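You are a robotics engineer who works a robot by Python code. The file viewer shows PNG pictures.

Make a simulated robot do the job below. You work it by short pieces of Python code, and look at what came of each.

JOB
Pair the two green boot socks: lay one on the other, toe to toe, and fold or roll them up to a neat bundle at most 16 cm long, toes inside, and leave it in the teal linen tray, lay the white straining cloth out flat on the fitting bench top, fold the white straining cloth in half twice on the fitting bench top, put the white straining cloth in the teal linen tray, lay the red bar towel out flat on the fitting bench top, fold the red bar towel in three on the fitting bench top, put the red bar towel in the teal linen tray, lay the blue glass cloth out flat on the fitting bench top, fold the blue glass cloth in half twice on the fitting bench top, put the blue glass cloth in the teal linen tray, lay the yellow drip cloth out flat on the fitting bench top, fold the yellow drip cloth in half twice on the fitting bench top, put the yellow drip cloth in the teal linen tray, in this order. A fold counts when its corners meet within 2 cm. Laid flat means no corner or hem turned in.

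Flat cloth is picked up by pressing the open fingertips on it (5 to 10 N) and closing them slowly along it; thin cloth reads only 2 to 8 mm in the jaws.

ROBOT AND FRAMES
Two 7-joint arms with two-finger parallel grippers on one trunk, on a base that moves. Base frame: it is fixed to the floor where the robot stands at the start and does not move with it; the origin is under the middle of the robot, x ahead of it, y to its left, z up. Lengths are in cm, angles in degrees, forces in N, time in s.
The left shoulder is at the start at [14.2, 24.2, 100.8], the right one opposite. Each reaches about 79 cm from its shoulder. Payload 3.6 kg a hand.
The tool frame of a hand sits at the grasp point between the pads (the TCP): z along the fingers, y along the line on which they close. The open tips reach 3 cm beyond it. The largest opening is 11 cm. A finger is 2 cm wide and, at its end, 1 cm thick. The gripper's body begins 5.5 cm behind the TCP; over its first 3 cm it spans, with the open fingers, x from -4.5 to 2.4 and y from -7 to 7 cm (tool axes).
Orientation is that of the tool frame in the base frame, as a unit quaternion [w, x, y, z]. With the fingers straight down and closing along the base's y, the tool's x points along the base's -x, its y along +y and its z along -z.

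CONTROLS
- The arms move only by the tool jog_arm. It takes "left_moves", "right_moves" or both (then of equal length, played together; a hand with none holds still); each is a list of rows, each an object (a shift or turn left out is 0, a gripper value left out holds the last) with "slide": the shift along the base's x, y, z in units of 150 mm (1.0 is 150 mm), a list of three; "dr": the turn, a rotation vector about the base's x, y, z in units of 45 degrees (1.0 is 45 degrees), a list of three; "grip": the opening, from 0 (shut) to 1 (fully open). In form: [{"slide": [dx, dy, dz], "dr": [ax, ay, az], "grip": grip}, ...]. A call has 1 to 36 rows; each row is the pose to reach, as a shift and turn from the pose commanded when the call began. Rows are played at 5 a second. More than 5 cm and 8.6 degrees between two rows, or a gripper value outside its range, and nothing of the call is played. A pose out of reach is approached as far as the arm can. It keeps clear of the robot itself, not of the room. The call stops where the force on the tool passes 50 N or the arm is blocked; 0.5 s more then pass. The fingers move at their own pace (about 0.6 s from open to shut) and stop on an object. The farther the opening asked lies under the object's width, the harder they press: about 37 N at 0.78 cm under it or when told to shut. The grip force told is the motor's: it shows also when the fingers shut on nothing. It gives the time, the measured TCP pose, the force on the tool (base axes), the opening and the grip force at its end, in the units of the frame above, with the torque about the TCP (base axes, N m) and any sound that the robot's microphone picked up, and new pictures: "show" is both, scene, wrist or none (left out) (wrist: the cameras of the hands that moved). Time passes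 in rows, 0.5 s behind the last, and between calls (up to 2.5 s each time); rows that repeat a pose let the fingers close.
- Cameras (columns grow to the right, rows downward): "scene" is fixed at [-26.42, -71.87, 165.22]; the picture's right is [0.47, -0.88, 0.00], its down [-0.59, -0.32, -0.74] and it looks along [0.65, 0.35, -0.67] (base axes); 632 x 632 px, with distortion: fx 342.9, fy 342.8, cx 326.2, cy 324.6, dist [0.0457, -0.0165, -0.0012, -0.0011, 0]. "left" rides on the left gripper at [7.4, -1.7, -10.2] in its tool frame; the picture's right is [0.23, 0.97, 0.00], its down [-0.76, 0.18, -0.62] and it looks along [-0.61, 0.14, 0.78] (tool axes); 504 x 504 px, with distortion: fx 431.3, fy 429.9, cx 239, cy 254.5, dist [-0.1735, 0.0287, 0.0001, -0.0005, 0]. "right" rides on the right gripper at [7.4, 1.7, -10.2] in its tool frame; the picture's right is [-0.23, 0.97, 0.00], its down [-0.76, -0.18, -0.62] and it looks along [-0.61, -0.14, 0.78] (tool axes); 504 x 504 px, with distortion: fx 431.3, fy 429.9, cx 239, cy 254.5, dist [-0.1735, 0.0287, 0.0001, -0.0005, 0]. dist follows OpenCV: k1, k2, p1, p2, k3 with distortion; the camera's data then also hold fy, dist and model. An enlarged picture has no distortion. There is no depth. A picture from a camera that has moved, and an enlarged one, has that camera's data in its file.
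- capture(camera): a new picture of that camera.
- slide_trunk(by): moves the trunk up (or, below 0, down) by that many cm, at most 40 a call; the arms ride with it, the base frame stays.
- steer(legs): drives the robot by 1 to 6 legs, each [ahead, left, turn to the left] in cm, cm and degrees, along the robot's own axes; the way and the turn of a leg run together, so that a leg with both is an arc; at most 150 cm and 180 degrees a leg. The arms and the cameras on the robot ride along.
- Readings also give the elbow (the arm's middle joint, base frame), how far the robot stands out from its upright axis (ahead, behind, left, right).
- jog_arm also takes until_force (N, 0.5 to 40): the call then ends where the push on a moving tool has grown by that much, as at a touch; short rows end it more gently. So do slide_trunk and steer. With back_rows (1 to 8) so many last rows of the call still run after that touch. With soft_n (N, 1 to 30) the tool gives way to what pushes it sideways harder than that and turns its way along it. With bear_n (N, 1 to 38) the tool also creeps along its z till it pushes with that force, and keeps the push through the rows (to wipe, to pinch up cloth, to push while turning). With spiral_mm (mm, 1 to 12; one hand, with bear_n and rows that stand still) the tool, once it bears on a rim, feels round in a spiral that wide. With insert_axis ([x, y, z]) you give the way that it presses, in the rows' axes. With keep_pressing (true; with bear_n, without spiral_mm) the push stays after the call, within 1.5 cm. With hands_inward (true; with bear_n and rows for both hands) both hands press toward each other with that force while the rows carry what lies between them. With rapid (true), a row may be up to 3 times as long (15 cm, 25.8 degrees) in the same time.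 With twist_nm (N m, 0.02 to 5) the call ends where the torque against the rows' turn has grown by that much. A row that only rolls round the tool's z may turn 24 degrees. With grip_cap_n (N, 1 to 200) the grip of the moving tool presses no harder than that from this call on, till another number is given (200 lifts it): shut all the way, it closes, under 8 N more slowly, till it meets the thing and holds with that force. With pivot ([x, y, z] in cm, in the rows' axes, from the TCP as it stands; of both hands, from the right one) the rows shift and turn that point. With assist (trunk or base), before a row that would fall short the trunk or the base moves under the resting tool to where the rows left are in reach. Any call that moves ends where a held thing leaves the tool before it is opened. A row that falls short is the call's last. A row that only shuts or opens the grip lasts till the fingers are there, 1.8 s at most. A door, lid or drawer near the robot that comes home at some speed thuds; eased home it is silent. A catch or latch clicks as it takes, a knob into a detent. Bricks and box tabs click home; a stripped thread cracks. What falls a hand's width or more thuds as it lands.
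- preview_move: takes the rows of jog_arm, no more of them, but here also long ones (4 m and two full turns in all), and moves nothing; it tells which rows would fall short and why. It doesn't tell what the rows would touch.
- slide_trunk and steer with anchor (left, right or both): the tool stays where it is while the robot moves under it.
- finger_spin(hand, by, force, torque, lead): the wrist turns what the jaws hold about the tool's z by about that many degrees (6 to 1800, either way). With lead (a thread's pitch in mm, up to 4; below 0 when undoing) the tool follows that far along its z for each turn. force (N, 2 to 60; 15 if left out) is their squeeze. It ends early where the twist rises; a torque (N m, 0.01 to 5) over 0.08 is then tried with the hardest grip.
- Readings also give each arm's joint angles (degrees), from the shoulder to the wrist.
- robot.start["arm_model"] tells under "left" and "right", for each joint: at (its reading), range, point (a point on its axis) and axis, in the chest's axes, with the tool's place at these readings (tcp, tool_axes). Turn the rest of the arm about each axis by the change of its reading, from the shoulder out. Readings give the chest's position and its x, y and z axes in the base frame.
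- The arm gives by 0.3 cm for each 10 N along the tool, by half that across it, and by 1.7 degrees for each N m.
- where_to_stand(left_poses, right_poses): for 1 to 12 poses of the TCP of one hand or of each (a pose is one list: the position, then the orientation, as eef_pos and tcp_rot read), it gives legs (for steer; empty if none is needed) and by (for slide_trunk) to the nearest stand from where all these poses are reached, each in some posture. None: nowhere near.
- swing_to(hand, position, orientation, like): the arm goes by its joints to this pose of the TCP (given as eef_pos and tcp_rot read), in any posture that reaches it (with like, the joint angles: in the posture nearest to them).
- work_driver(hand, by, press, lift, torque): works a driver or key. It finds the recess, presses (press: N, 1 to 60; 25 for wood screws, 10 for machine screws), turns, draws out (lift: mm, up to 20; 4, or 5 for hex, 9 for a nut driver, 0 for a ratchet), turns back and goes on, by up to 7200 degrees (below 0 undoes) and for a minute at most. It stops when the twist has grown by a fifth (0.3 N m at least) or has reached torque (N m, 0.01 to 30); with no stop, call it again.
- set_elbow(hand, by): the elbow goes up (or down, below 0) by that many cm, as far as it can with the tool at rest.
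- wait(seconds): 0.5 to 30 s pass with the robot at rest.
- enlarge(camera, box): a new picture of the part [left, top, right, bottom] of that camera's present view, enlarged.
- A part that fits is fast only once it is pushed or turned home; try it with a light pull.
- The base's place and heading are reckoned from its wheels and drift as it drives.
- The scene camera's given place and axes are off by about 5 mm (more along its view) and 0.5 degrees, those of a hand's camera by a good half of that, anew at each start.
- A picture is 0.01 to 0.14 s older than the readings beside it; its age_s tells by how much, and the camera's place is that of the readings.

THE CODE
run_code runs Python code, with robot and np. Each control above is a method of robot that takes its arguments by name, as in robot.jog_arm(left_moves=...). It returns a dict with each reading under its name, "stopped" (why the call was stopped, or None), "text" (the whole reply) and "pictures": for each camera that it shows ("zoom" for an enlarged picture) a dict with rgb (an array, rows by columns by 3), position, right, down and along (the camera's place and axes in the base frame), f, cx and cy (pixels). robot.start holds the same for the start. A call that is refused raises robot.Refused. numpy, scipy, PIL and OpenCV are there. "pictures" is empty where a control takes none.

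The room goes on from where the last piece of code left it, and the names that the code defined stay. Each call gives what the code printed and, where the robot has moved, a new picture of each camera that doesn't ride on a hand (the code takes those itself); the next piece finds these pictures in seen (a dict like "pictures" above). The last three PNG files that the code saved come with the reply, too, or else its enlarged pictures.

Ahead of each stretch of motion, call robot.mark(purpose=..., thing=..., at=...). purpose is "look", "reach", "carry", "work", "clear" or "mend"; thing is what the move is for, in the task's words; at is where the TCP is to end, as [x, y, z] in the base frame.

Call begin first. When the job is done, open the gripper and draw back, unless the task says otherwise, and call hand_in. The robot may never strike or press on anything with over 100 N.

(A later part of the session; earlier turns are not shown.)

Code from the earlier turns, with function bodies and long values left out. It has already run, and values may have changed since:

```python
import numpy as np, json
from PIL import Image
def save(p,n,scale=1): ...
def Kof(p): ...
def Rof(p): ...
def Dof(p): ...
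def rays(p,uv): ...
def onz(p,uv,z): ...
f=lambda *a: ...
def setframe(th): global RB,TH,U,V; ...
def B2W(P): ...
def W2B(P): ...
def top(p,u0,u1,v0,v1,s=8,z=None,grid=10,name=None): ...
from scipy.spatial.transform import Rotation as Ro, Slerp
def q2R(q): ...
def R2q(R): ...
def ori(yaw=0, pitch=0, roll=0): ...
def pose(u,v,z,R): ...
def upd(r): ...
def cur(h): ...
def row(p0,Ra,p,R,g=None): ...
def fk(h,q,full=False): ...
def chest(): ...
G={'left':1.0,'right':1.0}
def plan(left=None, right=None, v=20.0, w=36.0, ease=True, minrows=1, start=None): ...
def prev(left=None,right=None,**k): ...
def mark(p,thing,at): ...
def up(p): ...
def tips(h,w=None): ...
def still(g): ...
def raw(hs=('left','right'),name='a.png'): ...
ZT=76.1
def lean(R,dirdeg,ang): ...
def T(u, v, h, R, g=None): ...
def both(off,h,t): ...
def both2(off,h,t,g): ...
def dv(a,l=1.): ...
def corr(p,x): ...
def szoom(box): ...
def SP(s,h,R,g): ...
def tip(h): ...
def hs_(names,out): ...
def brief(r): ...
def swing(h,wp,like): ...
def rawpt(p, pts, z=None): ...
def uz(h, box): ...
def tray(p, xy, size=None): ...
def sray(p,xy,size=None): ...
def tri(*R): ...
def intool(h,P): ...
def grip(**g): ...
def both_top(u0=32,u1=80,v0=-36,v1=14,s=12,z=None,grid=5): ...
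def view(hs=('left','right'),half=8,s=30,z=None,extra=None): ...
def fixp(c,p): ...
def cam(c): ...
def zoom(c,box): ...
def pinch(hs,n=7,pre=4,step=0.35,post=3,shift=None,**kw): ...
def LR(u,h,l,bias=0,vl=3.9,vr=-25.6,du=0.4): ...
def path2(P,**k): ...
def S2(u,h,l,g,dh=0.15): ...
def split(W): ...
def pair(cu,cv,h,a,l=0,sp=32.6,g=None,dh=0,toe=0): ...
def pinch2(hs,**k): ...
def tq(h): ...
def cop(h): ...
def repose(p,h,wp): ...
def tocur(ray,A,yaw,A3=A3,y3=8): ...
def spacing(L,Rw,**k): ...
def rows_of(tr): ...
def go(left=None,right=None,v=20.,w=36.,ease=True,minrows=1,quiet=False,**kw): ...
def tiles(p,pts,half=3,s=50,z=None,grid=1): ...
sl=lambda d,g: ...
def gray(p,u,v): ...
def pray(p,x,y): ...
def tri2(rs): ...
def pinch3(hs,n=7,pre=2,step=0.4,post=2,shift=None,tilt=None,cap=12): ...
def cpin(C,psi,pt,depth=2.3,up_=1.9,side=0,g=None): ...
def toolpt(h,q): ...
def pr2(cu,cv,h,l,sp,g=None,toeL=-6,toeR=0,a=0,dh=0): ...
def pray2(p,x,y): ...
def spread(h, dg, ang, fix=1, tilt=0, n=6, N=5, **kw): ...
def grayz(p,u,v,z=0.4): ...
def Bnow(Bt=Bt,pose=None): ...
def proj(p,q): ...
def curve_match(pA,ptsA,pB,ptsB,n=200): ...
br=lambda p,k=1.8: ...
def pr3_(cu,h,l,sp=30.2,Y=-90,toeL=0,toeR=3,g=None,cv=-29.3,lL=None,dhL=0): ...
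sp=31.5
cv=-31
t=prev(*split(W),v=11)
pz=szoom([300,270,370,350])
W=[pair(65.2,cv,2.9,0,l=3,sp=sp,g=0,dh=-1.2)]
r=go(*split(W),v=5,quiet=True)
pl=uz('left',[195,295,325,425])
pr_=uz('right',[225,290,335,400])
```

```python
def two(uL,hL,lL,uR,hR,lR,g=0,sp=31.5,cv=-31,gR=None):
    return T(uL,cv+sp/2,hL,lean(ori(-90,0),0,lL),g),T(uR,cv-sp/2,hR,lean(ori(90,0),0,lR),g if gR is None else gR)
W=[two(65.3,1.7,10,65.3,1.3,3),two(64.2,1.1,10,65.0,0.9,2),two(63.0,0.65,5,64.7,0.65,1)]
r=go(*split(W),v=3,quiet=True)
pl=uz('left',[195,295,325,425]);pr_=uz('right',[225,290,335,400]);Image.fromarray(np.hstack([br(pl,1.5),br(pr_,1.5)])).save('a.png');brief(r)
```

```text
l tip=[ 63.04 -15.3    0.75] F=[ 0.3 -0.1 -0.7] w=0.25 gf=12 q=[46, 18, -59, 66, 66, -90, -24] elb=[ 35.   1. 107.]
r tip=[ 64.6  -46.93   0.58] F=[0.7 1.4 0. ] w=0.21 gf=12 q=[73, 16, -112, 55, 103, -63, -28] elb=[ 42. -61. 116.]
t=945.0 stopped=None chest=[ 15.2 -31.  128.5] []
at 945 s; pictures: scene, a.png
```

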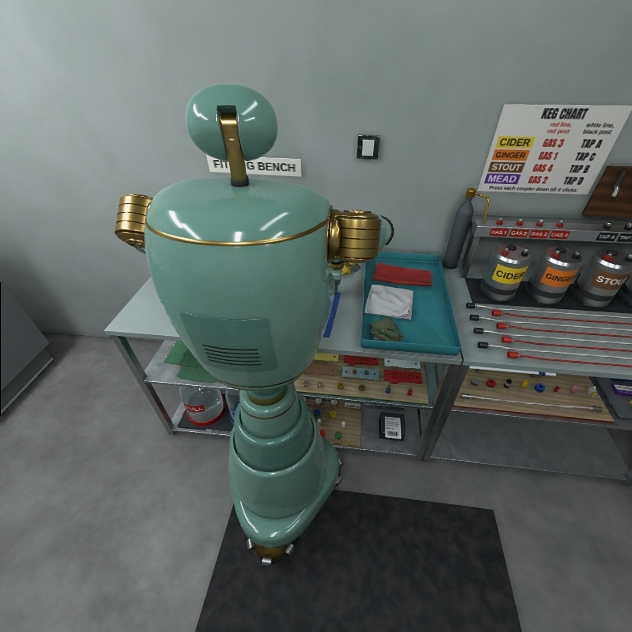

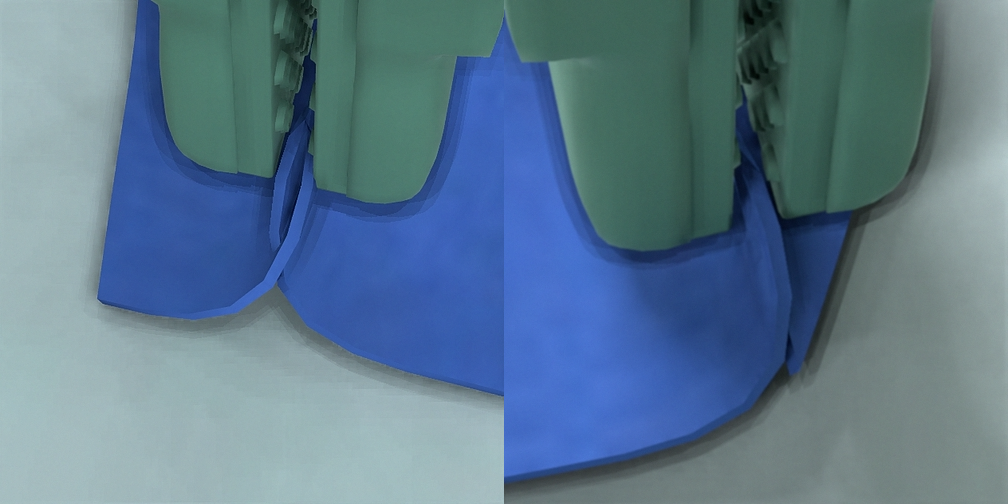

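```python
N=6;mv={'left_moves':[still(0)]*2,'right_moves':[still(0)]*2}
for k in range(1,N+1):
    mv['left_moves'].append(sl([3.0*k/N,0,0],3.2/11*k/N));mv['right_moves'].append(sl([1.7*k/N,0,0],3.2/11*k/N))
d_=lean(Ro.identity(),0,-5).as_rotvec()
for row in mv['left_moves'][1:]:row['dr']=[float(x) for x in np.degrees(d_)/45]
r=upd(robot.jog_arm(**mv,bear_n=3));G['left']=G['right']=3.2/11;brief(r)
view()
```

```text
l tip=[ 65.36 -15.23   0.52] F=[-1.2  0.3  0.4] w=2.67 gf=0 q=[52, 10, -57, 47, 71, -90, -34] elb=[ 37.  -4. 109.]
r tip=[ 65.91 -46.9    0.22] F=[ 0.7  0.8 -0.2] w=2.68 gf=0 q=[72, 13, -109, 46, 106, -65, -34] elb=[ 41. -59. 115.]
t=947.0 stopped=None chest=[ 15.2 -31.  128.5] ['right hand out of reach, approached as far as the arm can: row 7 (row 7: the arm is stretched; short by 0.1 cm and 0.0 degrees)']
at 947 s; pictures: scene, t.png, a.png, b.png
```

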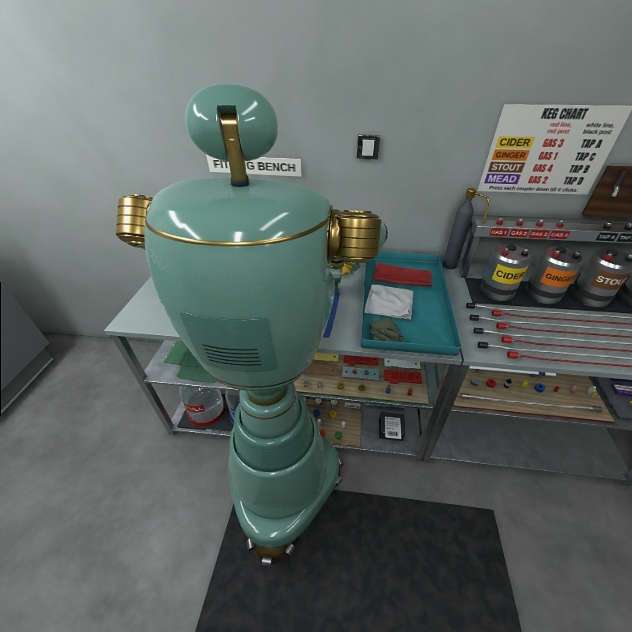

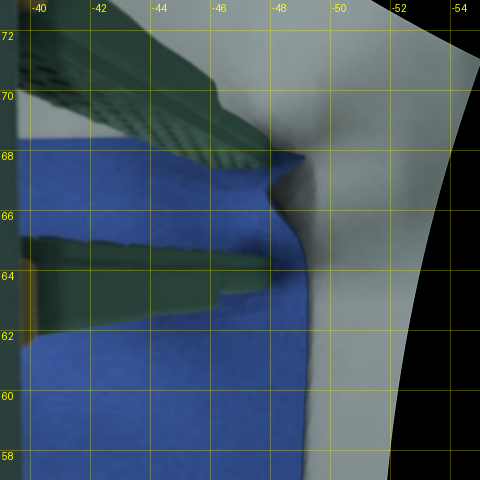

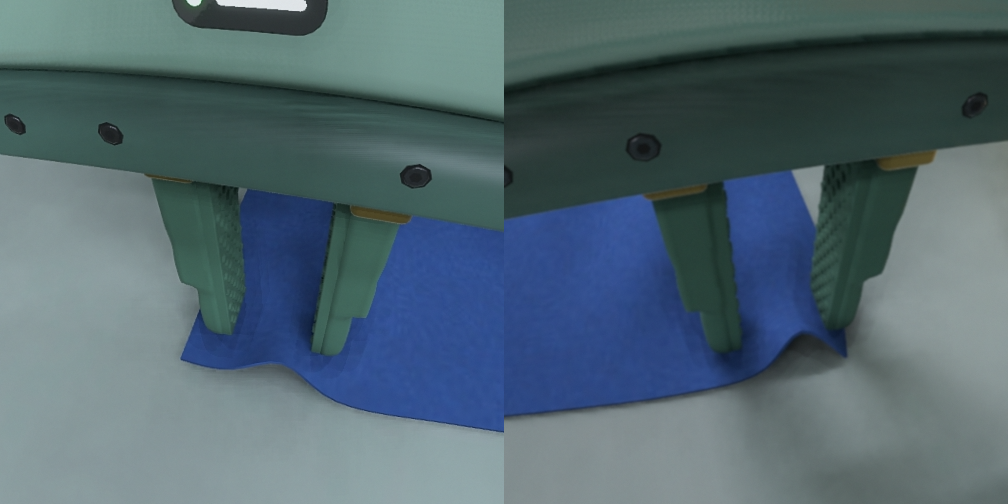

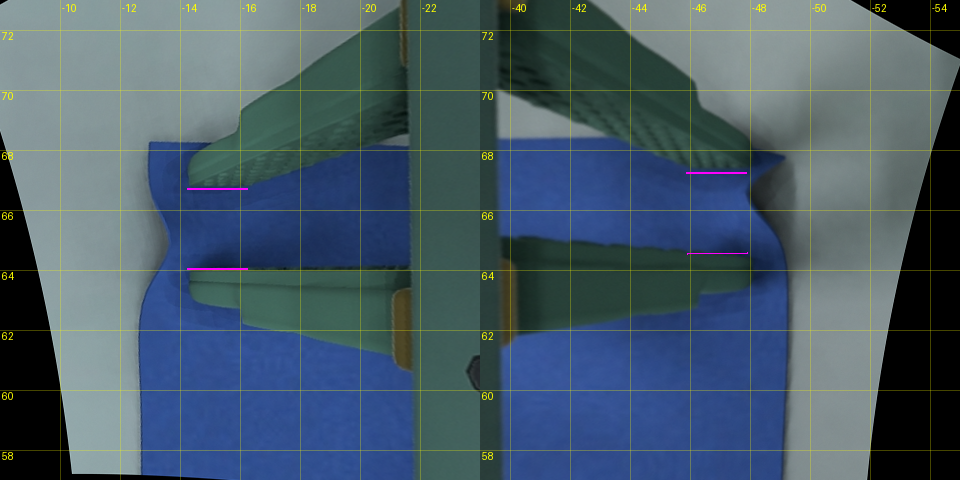

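```python
N=3;mv={'left_moves':[],'right_moves':[]}
for k in range(1,N+1):
    mv['left_moves'].append(sl([0.4*k/N,0,-0.3],(2.7+1.5*k/N)/11));mv['right_moves'].append(sl([0,0,0],(2.7+1.6*k/N)/11))
r=upd(robot.jog_arm(**mv,bear_n=2.5));G['left']=G['right']=4.3/11;brief(r)
mark('reach','blue glass cloth',[53,-31,ZT+3])
W=[pair(65.4,cv,3,0,l=1,sp=31.8,g=4.5),pair(61,cv,14,0,l=0,sp=33,g=4.8),pair(53.5,cv,29,0,l=0,sp=35,g=4.8)]
r=go(*split(W),v=13,quiet=True)
r=upd(robot.slide_trunk(by=-11.5));brief(r)
ps=both_top(32,76,-54,-6,s=12,grid=5)
```

```text
l tip=[ 65.37 -15.05   0.34] F=[0.3 0.8 0.4] w=3.16 gf=0 q=[52, 10, -57, 46, 71, -90, -34] elb=[ 37.  -3. 109.]
r tip=[ 65.95 -46.79   0.21] F=[0.6 0.1 0. ] w=3.21 gf=0 q=[72, 13, -109, 47, 105, -64, -34] elb=[ 41. -60. 115.]
t=947.8 stopped=None chest=[ 15.2 -31.  128.5] ['left hand out of reach, approached as far as the arm can: row 1 (row 1: the arm is stretched; short by 0.2 cm and 0.0 degrees)']
Traceback (most recent call last):
  File "code261", line 7, in <module>
    r=go(*split(W),v=13,quiet=True)
  File "code102", line 12, in go
    big=max(np.linalg.norm(d['dr'])*45 for tr in out.values() for d in rows_of(tr))
  File "code102", line 12, in <genexpr>
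    big=max(np.linalg.norm(d['dr'])*45 for tr in out.values() for d in rows_of(tr))
                                                                       ~~~~~~~^^^^
  File "code102", line 4, in rows_of
    d=row(tr[0][0],tr[0][1],p,R,g);v=np.array(d['dr'])*45;a=np.linalg.norm(v)
TypeError: 'dict' object is not callable
at 948 s; pictures: scene
```

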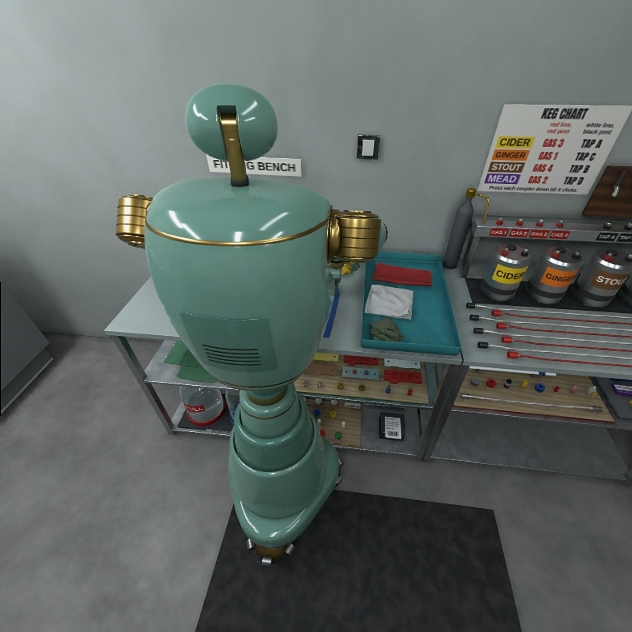

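```python
def row(p0,Ra,p,R,g=None):
    d={'slide':[float(a) for a in (np.array(p)-p0)/15],'dr':[float(a) for a in (R*Ra.inv()).as_rotvec(degrees=True)/45]}
    if g is not None:d['grip']=float(np.clip(g,0,1))
    return d
G['left']=G['right']=3.2/11
W=[pair(65.5,cv,1.6,0,l=1,sp=31.8,g=4.3),pair(65,cv,5,0,l=1,sp=32,g=4.6),pair(61,cv,15,0,l=0,sp=33,g=4.8),pair(53.5,cv,29,0,l=0,sp=35,g=4.8)]
t=prev(*split(W),v=13)
if 'every' in t:
    r=go(*split(W),v=13,quiet=True)
    r=upd(robot.slide_trunk(by=-11.5));brief(r)
    ps=both_top(32,76,-54,-6,s=12,grid=5)
```

```text
14 rows: every row is in reach
l tip=[ 53.41 -13.52  17.68] F=[-0.1 -0.6  0.4] w=4.78 gf=0 q=[97, 46, -87, 123, 123, -112, 23] elb=[ 40.  14. 116.]
r tip=[ 53.38 -48.6   17.63] F=[0.  0.1 0.7] w=4.84 gf=0 q=[110, 46, -102, 123, 121, -98, 16] elb=[ 40. -76. 121.]
t=954.0 stopped=None chest=[ 18.1 -31.1 117. ] []
at 954 s; pictures: scene, t2.png, a.png, b.png
```

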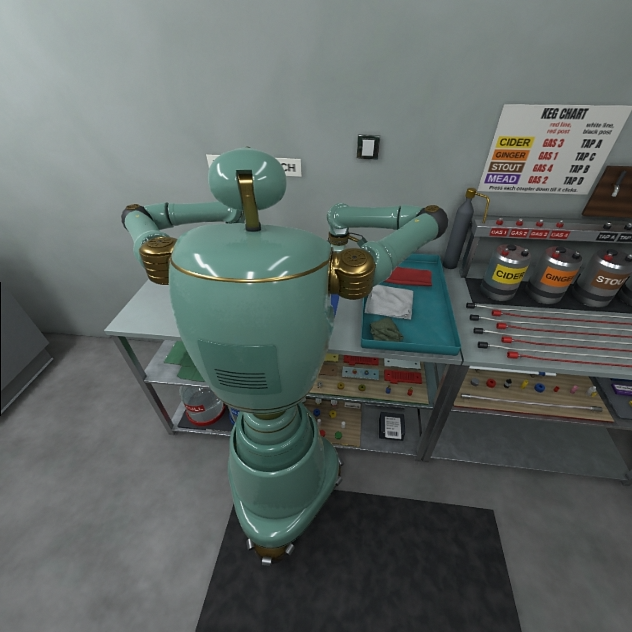

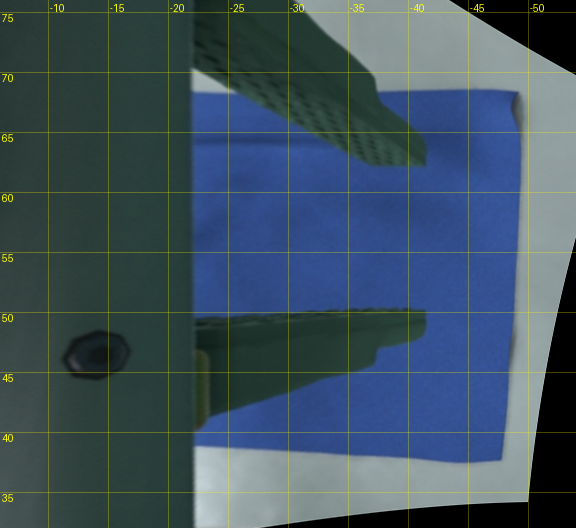

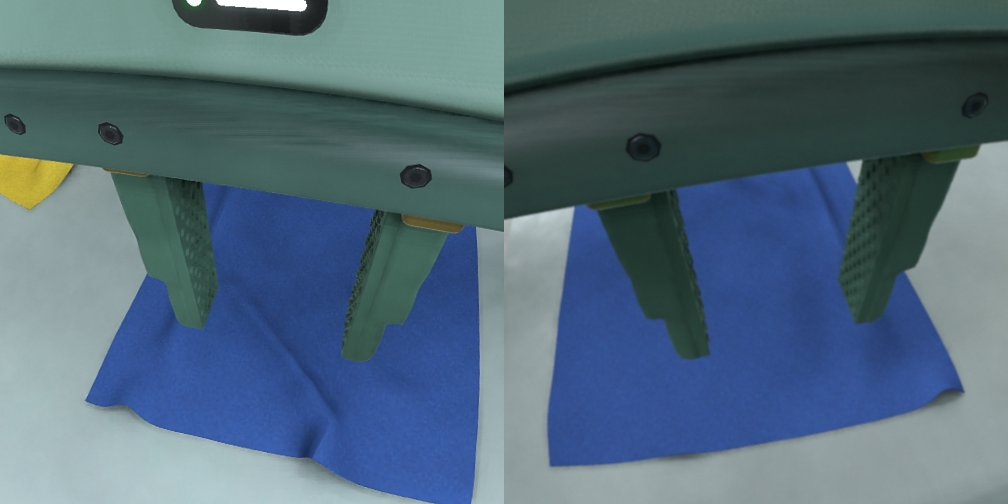

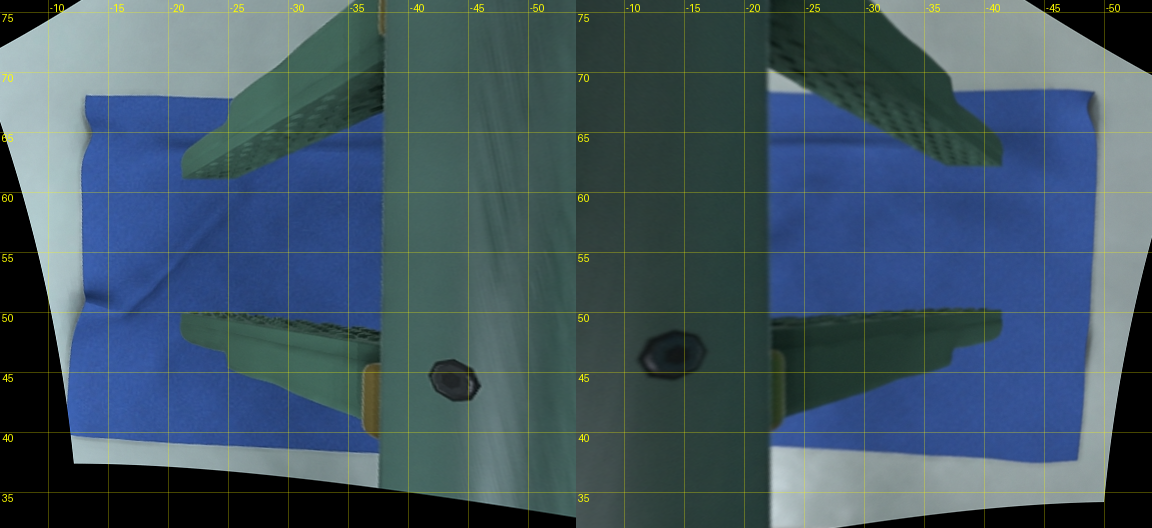

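```python
mark('work','blue glass cloth',[41,-14.5,ZT+3])
Rl=ori(-90,0);Rr=ori(90,0)
go([T(45,-14.4,6,Rl,3.2),T(44,-14.5,1.0,Rl,3.0)],[T(53.3,-47.5,12,Rr,4.8),T(53.3,-47.3,10,Rr,4.8)],v=13,quiet=True)
r=go([T(44,-14.5,-0.4,Rl,3.0)],None,v=4,until_force=2.5,quiet=True)
N=6
r=upd(robot.jog_arm(left_moves=[still(G['left'])]+[sl([-2.7*k/N,0.15*k/N,0],G['left']) for k in range(1,N+1)],bear_n=3.5));brief(r)
c=tip('left')
r=go([T(c[0],c[1],3,Rl,3.4),T(48,-14.2,11,Rl,4.8),T(52.5,-14,15,Rl,4.8)],None,v=13)
ps=both_top(32,76,-54,-6,s=12,grid=5)
```

```text
l tip=[ 44.01 -14.63   0.21] F=[-0.5 -0.4  0.6] w=2.99 gf=0 q=[69, 46, -96, 129, 85, -99, 28] elb=[ 37.  13. 105.]
r tip=[ 53.34 -47.42   9.91] F=[-0.   0.4 -0.4] w=4.84 gf=0 q=[99, 43, -105, 120, 107, -92, 16] elb=[ 41. -75. 116.]
t=958.2 stopped=stopped in row 3 (left hand): the force on the tool changed by as much as was asked; the commanded pose now lies on the row's line, as far along as the tool got chest=[ 18.1 -31.1 117. ] ["stopped in row 3 (left hand): the force on the tool changed by as much as was asked; the commanded pose now lies on the row's line, as far along as the tool got"]
l tip=[ 41.38 -14.49   0.06] F=[ 0.8 -1.1  4.2] w=3.00 gf=0 q=[68, 47, -98, 133, 82, -101, 32] elb=[ 36.  14. 104.]
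r tip=[ 53.37 -47.42   9.89] F=[-0.3  0.4 -0.2] w=4.84 gf=0 q=[99, 43, -105, 120, 107, -92, 16] elb=[ 41. -75. 116.]
t=960.0 stopped=None chest=[ 18.1 -31.1 117. ] []
l tip=[ 52.26 -13.68  14.95] F=[1.  0.4 0.2] w=4.79 gf=0 q=[94, 46, -88, 125, 119, -109, 23] elb=[ 40.  14. 114.]
r tip=[ 53.38 -47.41   9.89] F=[-0.1  0.   0.3] w=4.84 gf=0 q=[99, 43, -105, 120, 107, -92, 16] elb=[ 41. -75. 116.]
t=962.2 stopped=None chest=[ 18.1 -31.1 117. ] []
at 962 s; pictures: scene, t2.png, a.png, b.png
```

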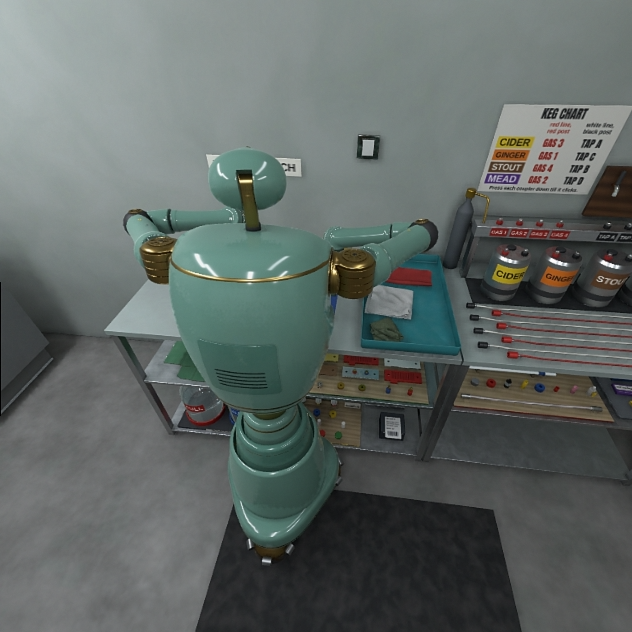

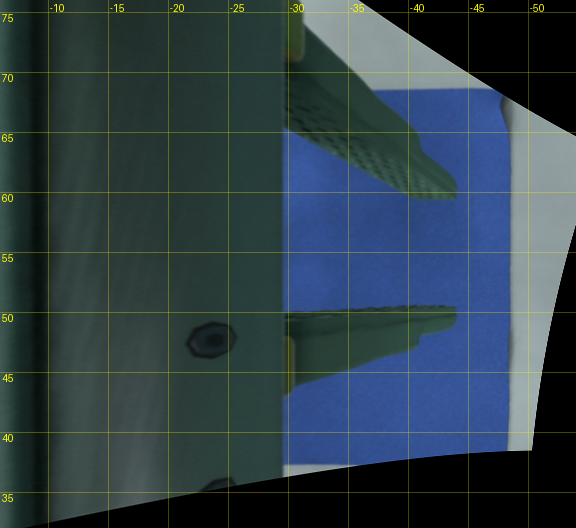

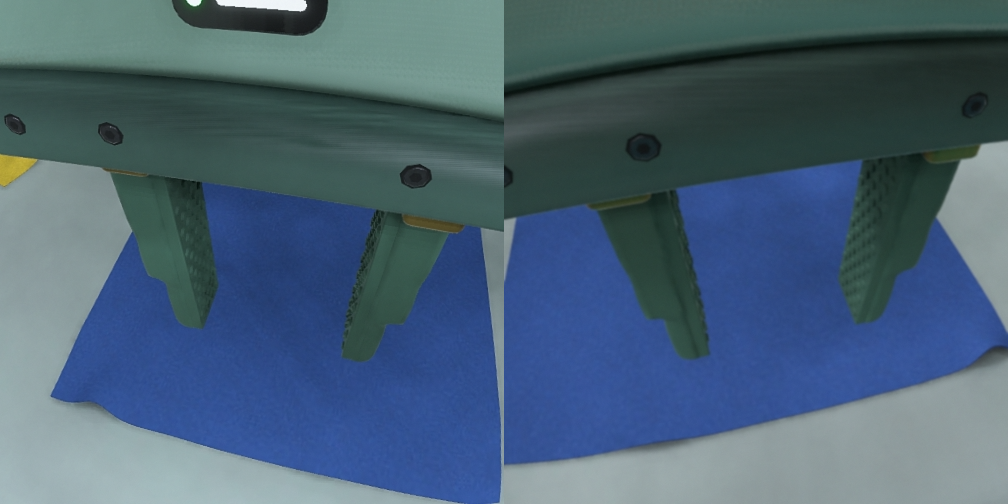

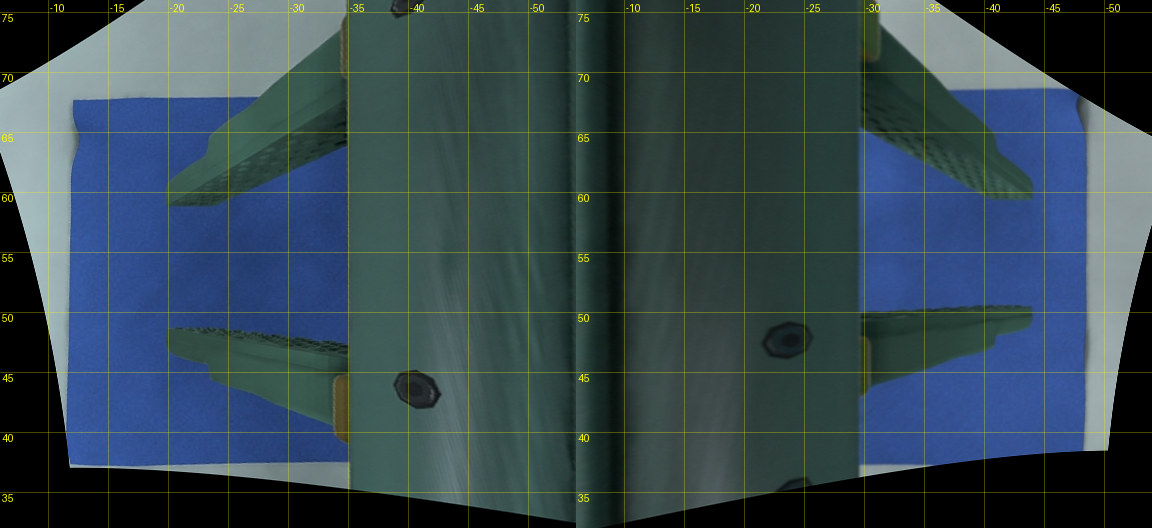

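```python
mark('reach','blue glass cloth',[52.7,-30,ZT+3])
cl=np.array([52.5,-13.9]);cr=np.array([52.9,-46.5]);Rl=ori(-89.5,0);Rr=ori(90.5,0)
go([T(*cl,1.0,Rl,6)],[T(*cr,1.0,Rr,6)],v=13,quiet=True)
r=go([T(*cl,-0.4,Rl,6)],[T(*cr,-0.4,Rr,6)],v=4,until_force=3.5,quiet=True)
r=upd(robot.jog_arm(left_moves=[still(G['left'])]*3,right_moves=[still(G['right'])]*3,bear_n=7));brief(r)
print(cop('left'),cop('right'))
for h in('left','right'):print(h,[(W2B(t)-[0,0,ZT]).round(2) for t in tips(h)])
view()
```

```text
l tip=[ 52.48 -13.77   0.33] F=[-0.8  0.2 -0.7] w=5.95 gf=0 q=[72, 43, -91, 113, 91, -96, 12] elb=[ 38.  12. 105.]
r tip=[ 52.99 -46.57   0.14] F=[-0.4 -0.3 -0.5] w=6.03 gf=0 q=[85, 39, -106, 112, 92, -84, 12] elb=[ 41. -72. 109.]
t=965.9 stopped=stopped in row 3 (right hand): the force on the tool changed by as much as was asked; the commanded pose now lies on the row's line, as far along as the tool got chest=[ 18.1 -31.1 117. ] ["stopped in row 3 (right hand): the force on the tool changed by as much as was asked; the commanded pose now lies on the row's line, as far along as the tool got"]
l tip=[ 52.65 -13.77   0.13] F=[-1.2  0.7 10.8] w=5.95 gf=0 q=[72, 42, -91, 113, 91, -96, 12] elb=[ 39.  12. 105.]
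r tip=[ 52.92 -46.5    0.12] F=[1.  0.  7.6] w=6.03 gf=0 q=[85, 38, -107, 112, 92, -84, 13] elb=[ 42. -73. 110.]
t=966.6 stopped=None chest=[ 18.  -31.1 117.1] ['left_mean force: [-0.33, -0.07, 5.18]', 'right_mean force: [0.86, -0.39, 5.24]']
(-0.5, 10.8) (1.01, 7.6)
left [array([ 49.68, -14.79,   0.13]), array([ 49.66, -12.79,   0.13]), array([ 55.63, -14.74,   0.13]), array([ 55.61, -12.74,   0.13])]
right [array([ 55.92, -45.47,   0.13]), array([ 55.94, -47.47,   0.12]), array([ 49.89, -45.53,   0.12]), array([ 49.91, -47.53,   0.11])]
at 967 s; pictures: scene, t.png, a.png, b.png
```

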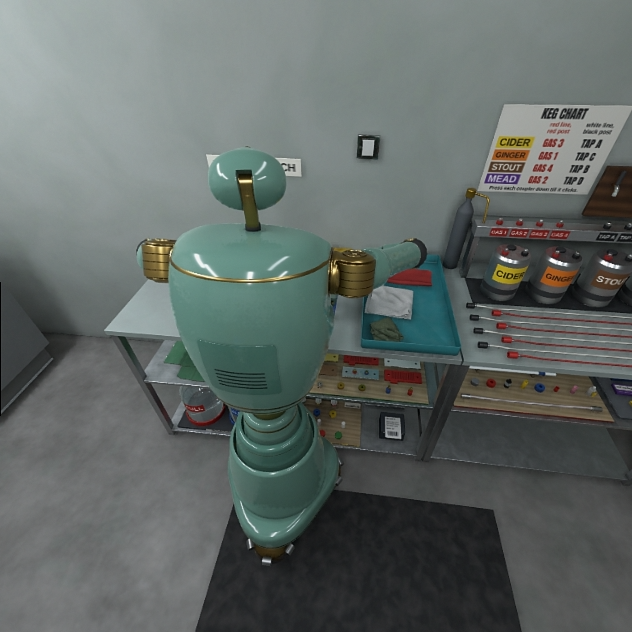

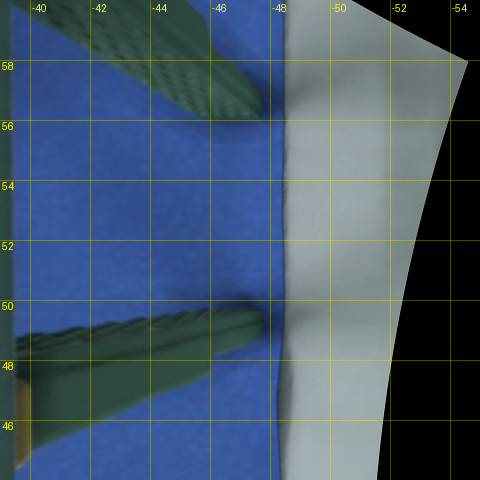

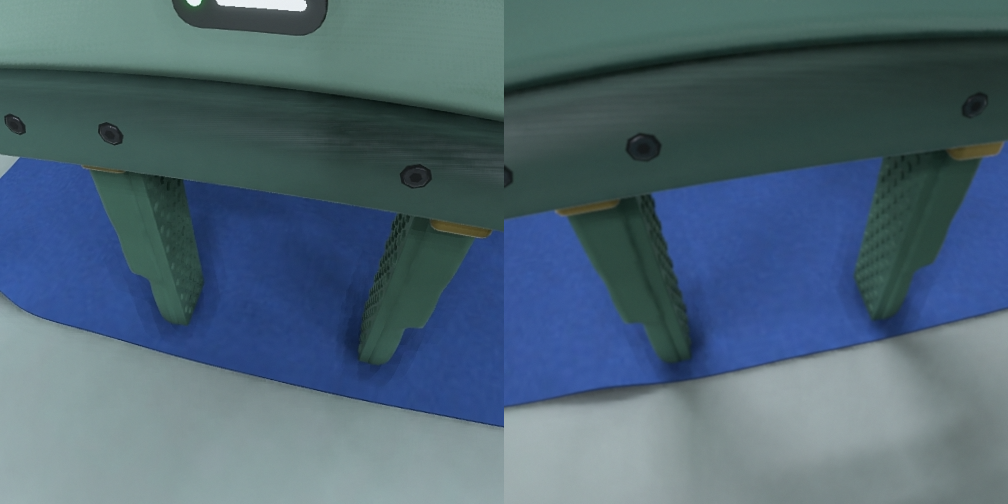

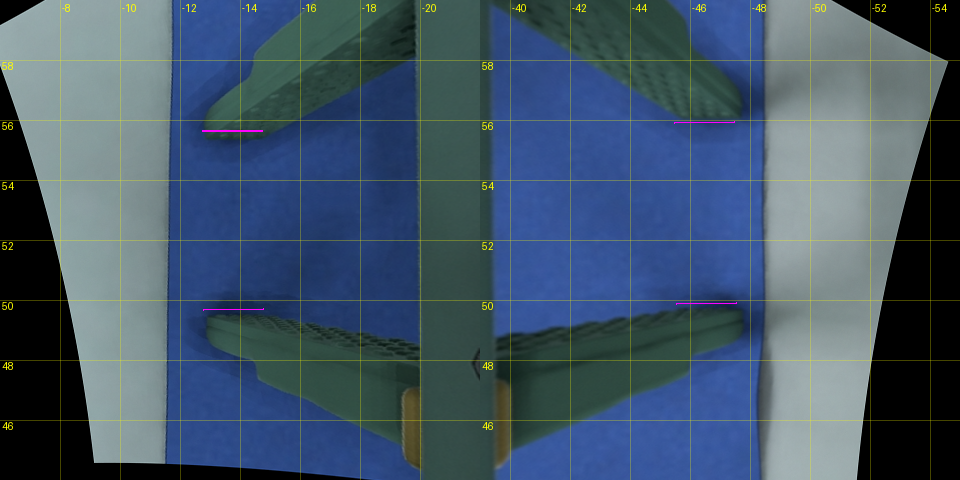

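```python
r=pinch3(['left','right'],n=7.5,pre=1,step=0.5,tilt={'right':(0,-0.3)},cap=12)
view()
```

```text
l tip=[ 52.58 -13.78   0.08] F=[0.  0.  6.3] w=0.28 gf=13 q=[72, 43, -91, 113, 91, -96, 12] elb=[ 38.  12. 105.]
r tip=[ 52.93 -46.59  -0.01] F=[-1.5  0.5  8.2] w=0.28 gf=12 q=[85, 39, -106, 111, 92, -84, 12] elb=[ 42. -73. 110.]
t=973.8 stopped=None chest=[ 18.  -31.1 117.1] ['left_mean force: [-0.21, -0.19, 7.19]', 'right_mean force: [-1.26, -0.21, 7.77]']
at 974 s; pictures: scene, t.png, a.png, b.png
```

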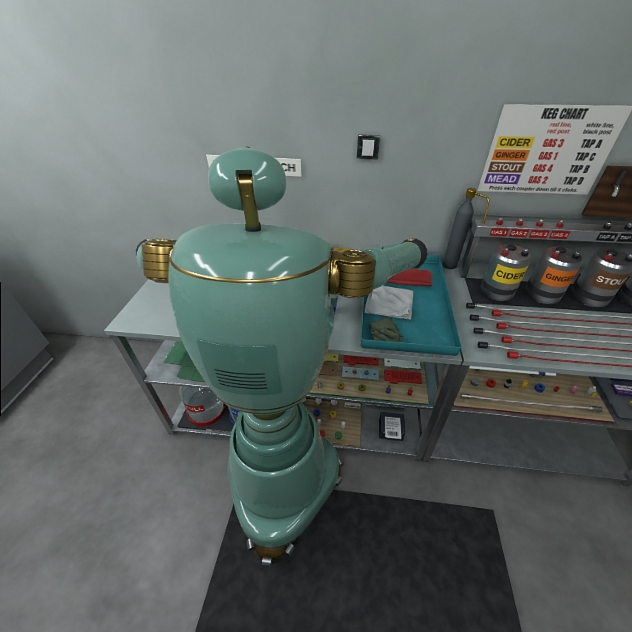

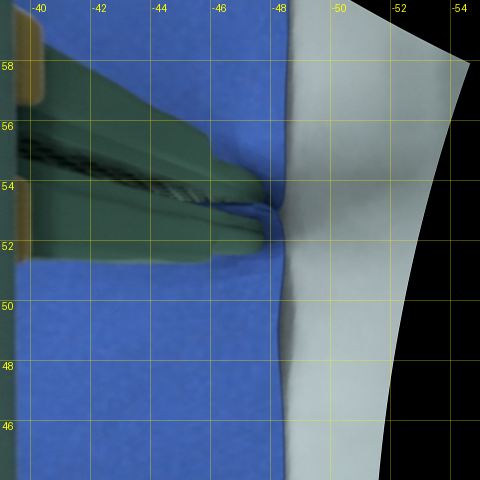

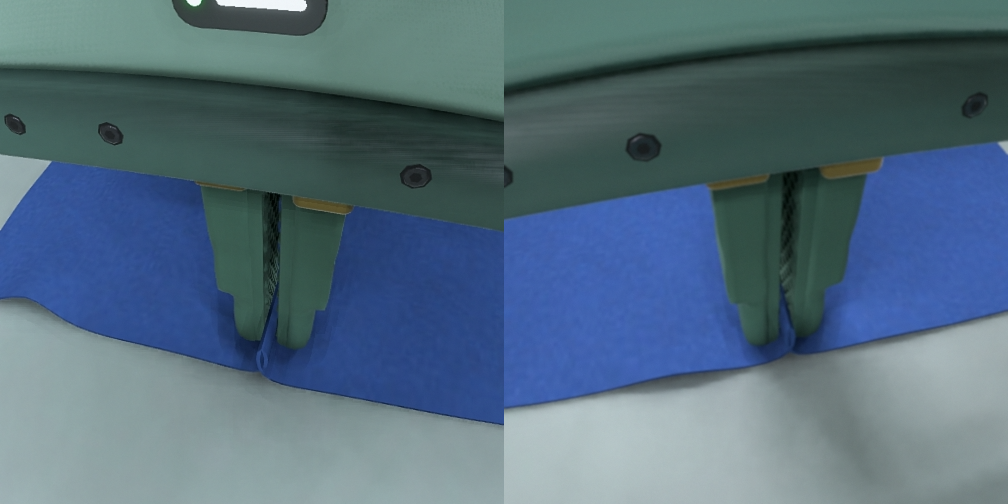

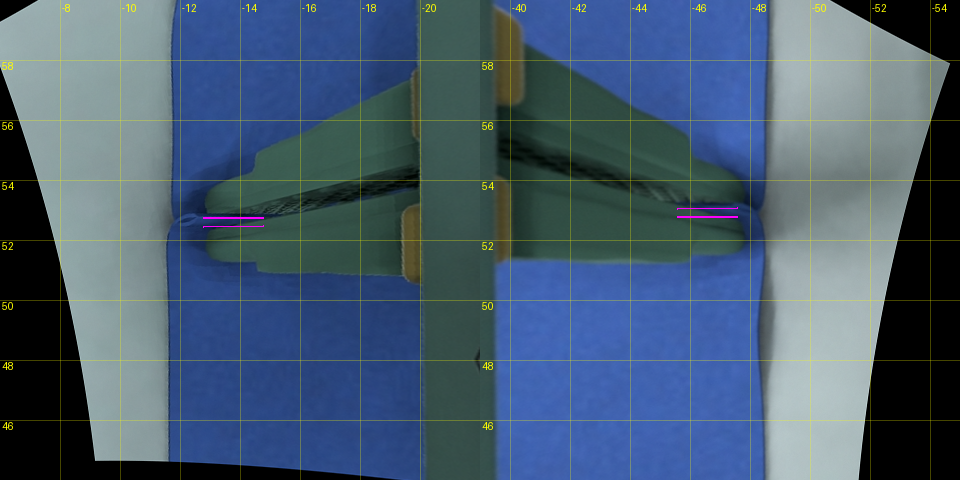

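```python
ps={h:cam(h) for h in('left','right')}
top(ps['left'],44,70,-26,-8,s=22,grid=2,name='/tmp/t1.png');top(ps['right'],44,70,-52,-34,s=22,grid=2,name='/tmp/t2.png')
pz=szoom([300,270,370,350]);top(pz,34,70,-56,-42,s=16,grid=2,name='/tmp/t3.png');hs_(['/tmp/t1.png','/tmp/t2.png','/tmp/t3.png'],'a.png')
pl=uz('left',[215,280,325,390]);pr_=uz('right',[225,270,335,380]);Image.fromarray(np.hstack([br(pl,1.5),br(pr_,1.5)])).save('b.png')
```

```text
at 974 s; pictures: t3.png, a.png, b.png
```

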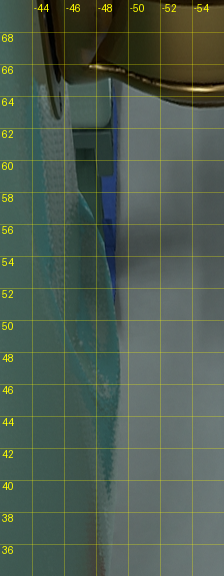

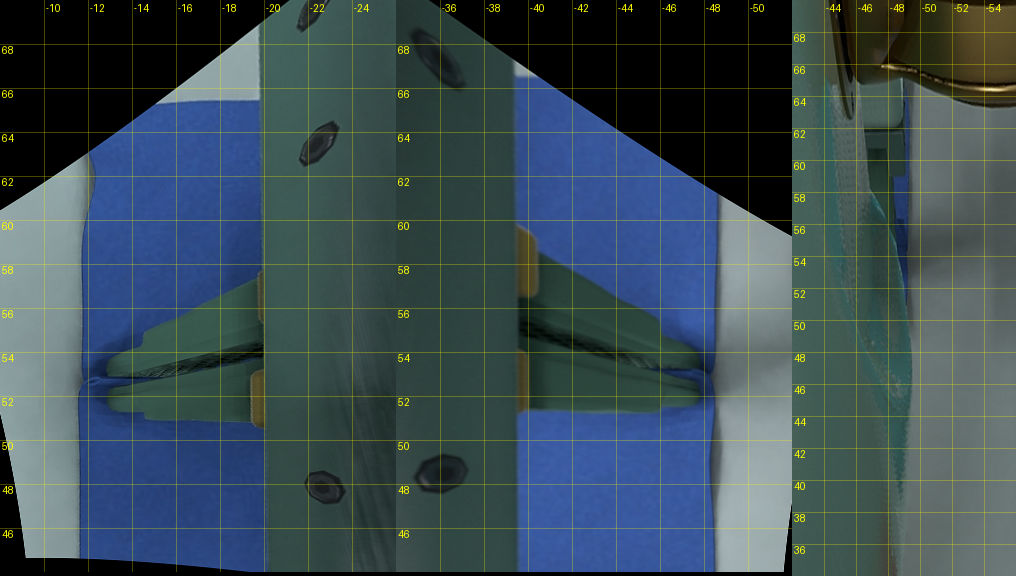

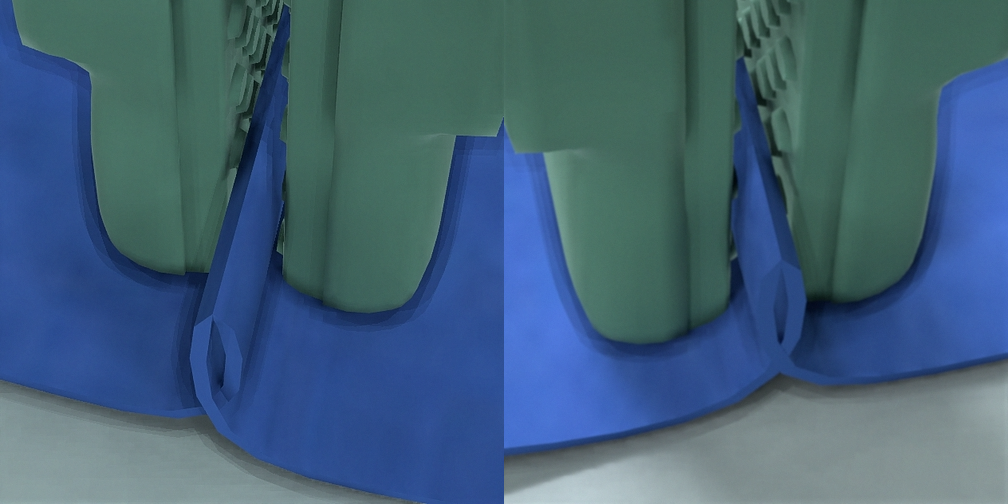

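```python
mark('work','blue glass cloth',[54,-30.2,ZT+4])
cv=-30.2;sp=32.6
W1=[pair(52.7,cv,6,0.4,l=0,sp=sp,g=0),pair(50,cv,15,0,l=0,sp=sp,g=0),pair(42,cv,17,0,l=-3,sp=sp,g=0)]
W2=[pair(34,cv,16.5,0,l=-6,sp=sp,g=0),pair(29.8,cv,14.5,0,l=-9,sp=sp,g=0),pair(29.8,cv,9.3,0,l=-11,sp=sp,g=0),pair(36,cv,6.5,0,l=-14,sp=sp,g=0),pair(45,cv,3.5,0,l=-18,sp=sp,g=0),pair(53,cv,1.0,0,l=-18,sp=sp,g=0)]
t=prev(*split(W1+W2),v=11)
if 'every' in t:
    r=go(*split(W1),v=11)
    pl=uz('left',[150,280,374,504]);pr_=uz('right',[170,280,394,504]);Image.fromarray(np.hstack([br(pl,1.5),br(pr_,1.5)])).save('a.png')
```

```text
32 rows: left hand would fall short: row 14, 15, 16, 17, 18, 19, 20, 21 (row 14: joint 4 at its end (1 is at the shoulder); short by 1.0 cm and 0.0 degrees; another posture of the arm reaches the last pose; with assist the robot looks for a place from which the rows are in reach)
right hand would fall short: row 14, 15, 16, 17, 18, 19, 20, 21 (row 14: joint 4 at its end (1 is at the shoulder); short by 0.4 cm and 0.0 degrees; another posture of the arm reaches the last pose; with assist the robot looks for a place from which the rows are in reach)
at 974 s; pictures: scene
```

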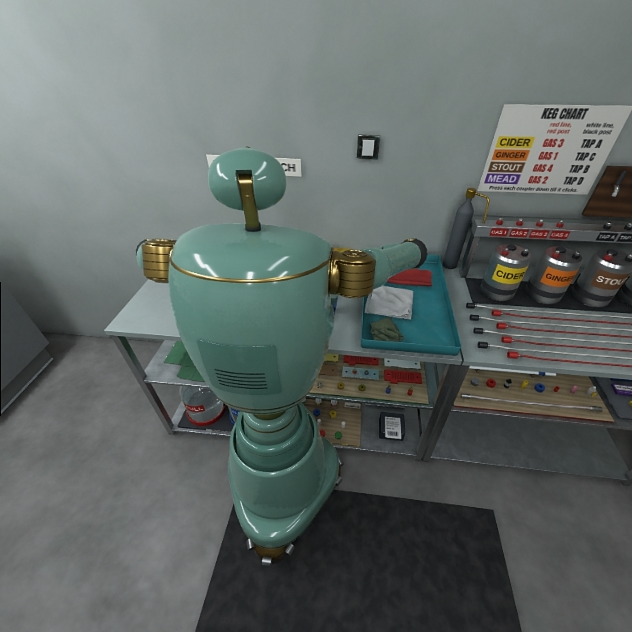

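```python
for l in (-20,-25,-30):
    W1=[pair(52.7,cv,6,0.4,l=0,sp=sp,g=0),pair(50,cv,15,0,l=-4,sp=sp,g=0),pair(42,cv,17,0,l=-12,sp=sp,g=0)]
    W2=[pair(34,cv,16.5,0,l=l+3,sp=sp,g=0),pair(30,cv,14.5,0,l=l,sp=sp,g=0),pair(30,cv,9.3,0,l=l,sp=sp,g=0),pair(36,cv,6.5,0,l=l,sp=sp,g=0),pair(45,cv,3.5,0,l=-20,sp=sp,g=0),pair(53,cv,1.0,0,l=-18,sp=sp,g=0)]
    t=prev(*split(W1+W2),v=11)
    if 'every' in t:break
if 'every' in t:
    print(l);r=go(*split(W1),v=11)
    pl=uz('left',[150,280,374,504]);pr_=uz('right',[170,280,394,504]);Image.fromarray(np.hstack([br(pl,1.5),br(pr_,1.5)])).save('a.png')
```

```text
31 rows: left hand would fall short: row 16, 17, 18 (row 16: joint 4 at its end (1 is at the shoulder); short by 1.7 cm and 1.0 degrees; another posture of the arm reaches the last pose; with assist the robot looks for a place from which the rows are in reach)
right hand would fall short: row 16, 17 (row 16: joint 4 at its end (1 is at the shoulder); short by 0.9 cm and 0.0 degrees; another posture of the arm reaches the last pose; with assist the robot looks for a place from which the rows are in reach)
31 rows: every row is in reach
-25
l tip=[ 42.03 -14.02  16.64] F=[ 0.6 -0.3  0.2] w=0.27 gf=12 q=[98, 48, -92, 137, 132, -108, 32] elb=[ 39.  15. 116.]
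r tip=[ 41.93 -46.57  16.58] F=[-0.  -0.5 -0.6] w=0.28 gf=12 q=[110, 44, -105, 136, 129, -96, 28] elb=[ 40. -75. 120.]
t=977.3 stopped=None chest=[ 18.1 -31.1 117.1] []
at 978 s; pictures: scene, a.png
```

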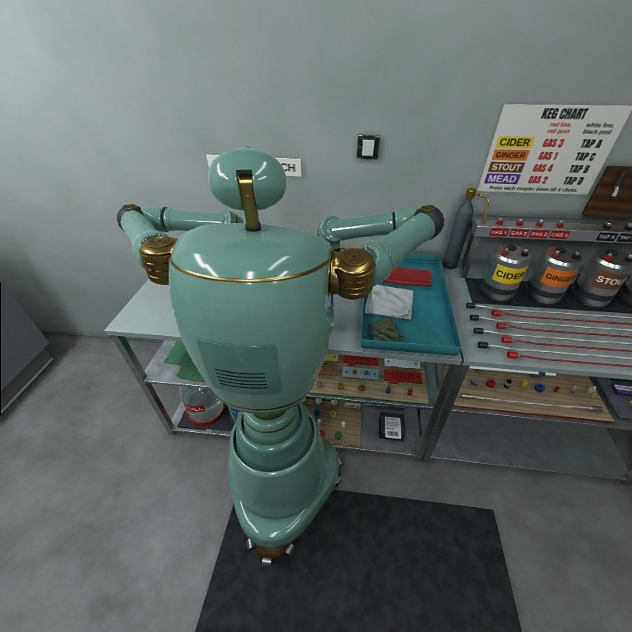

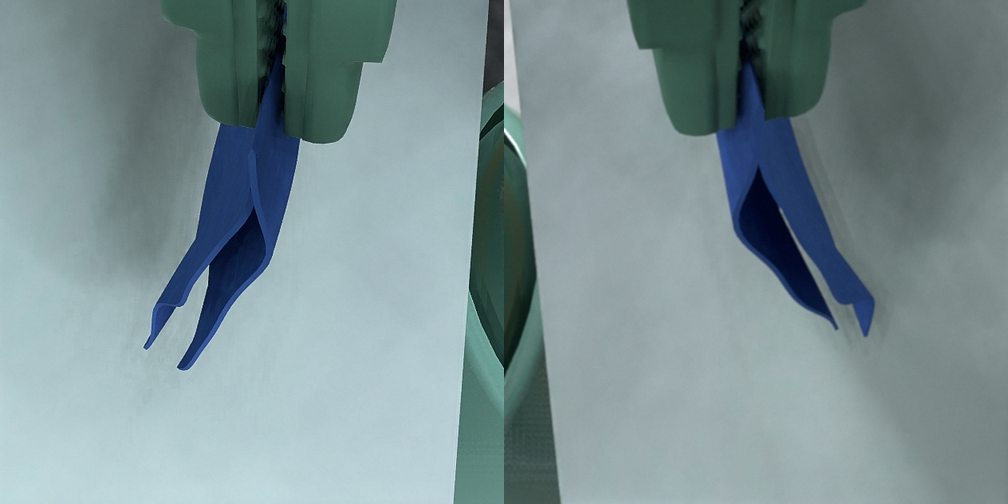

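```python
r=go(*split(W2),v=10,quiet=True)
W3=[pair(54.3,cv,1.2,0,l=-11,sp=sp,g=3.4),pair(56.2,cv,1.6,0,l=-5,sp=sp,g=4.0)]
r=go(*split(W3),v=3.5,minrows=5)
view()
```

```text
l tip=[ 55.95 -13.71   1.45] F=[ 0.2  0.9 -1.1] w=4.07 gf=0 q=[77, 39, -90, 103, 102, -97, 4] elb=[ 40.  11. 107.]
r tip=[ 55.98 -46.39   1.72] F=[0.7 0.7 0.8] w=4.01 gf=0 q=[88, 36, -105, 102, 104, -86, 5] elb=[ 43. -71. 111.]
t=985.3 stopped=None chest=[ 18.1 -31.1 117. ] []
at 985 s; pictures: scene, t.png, a.png, b.png
```

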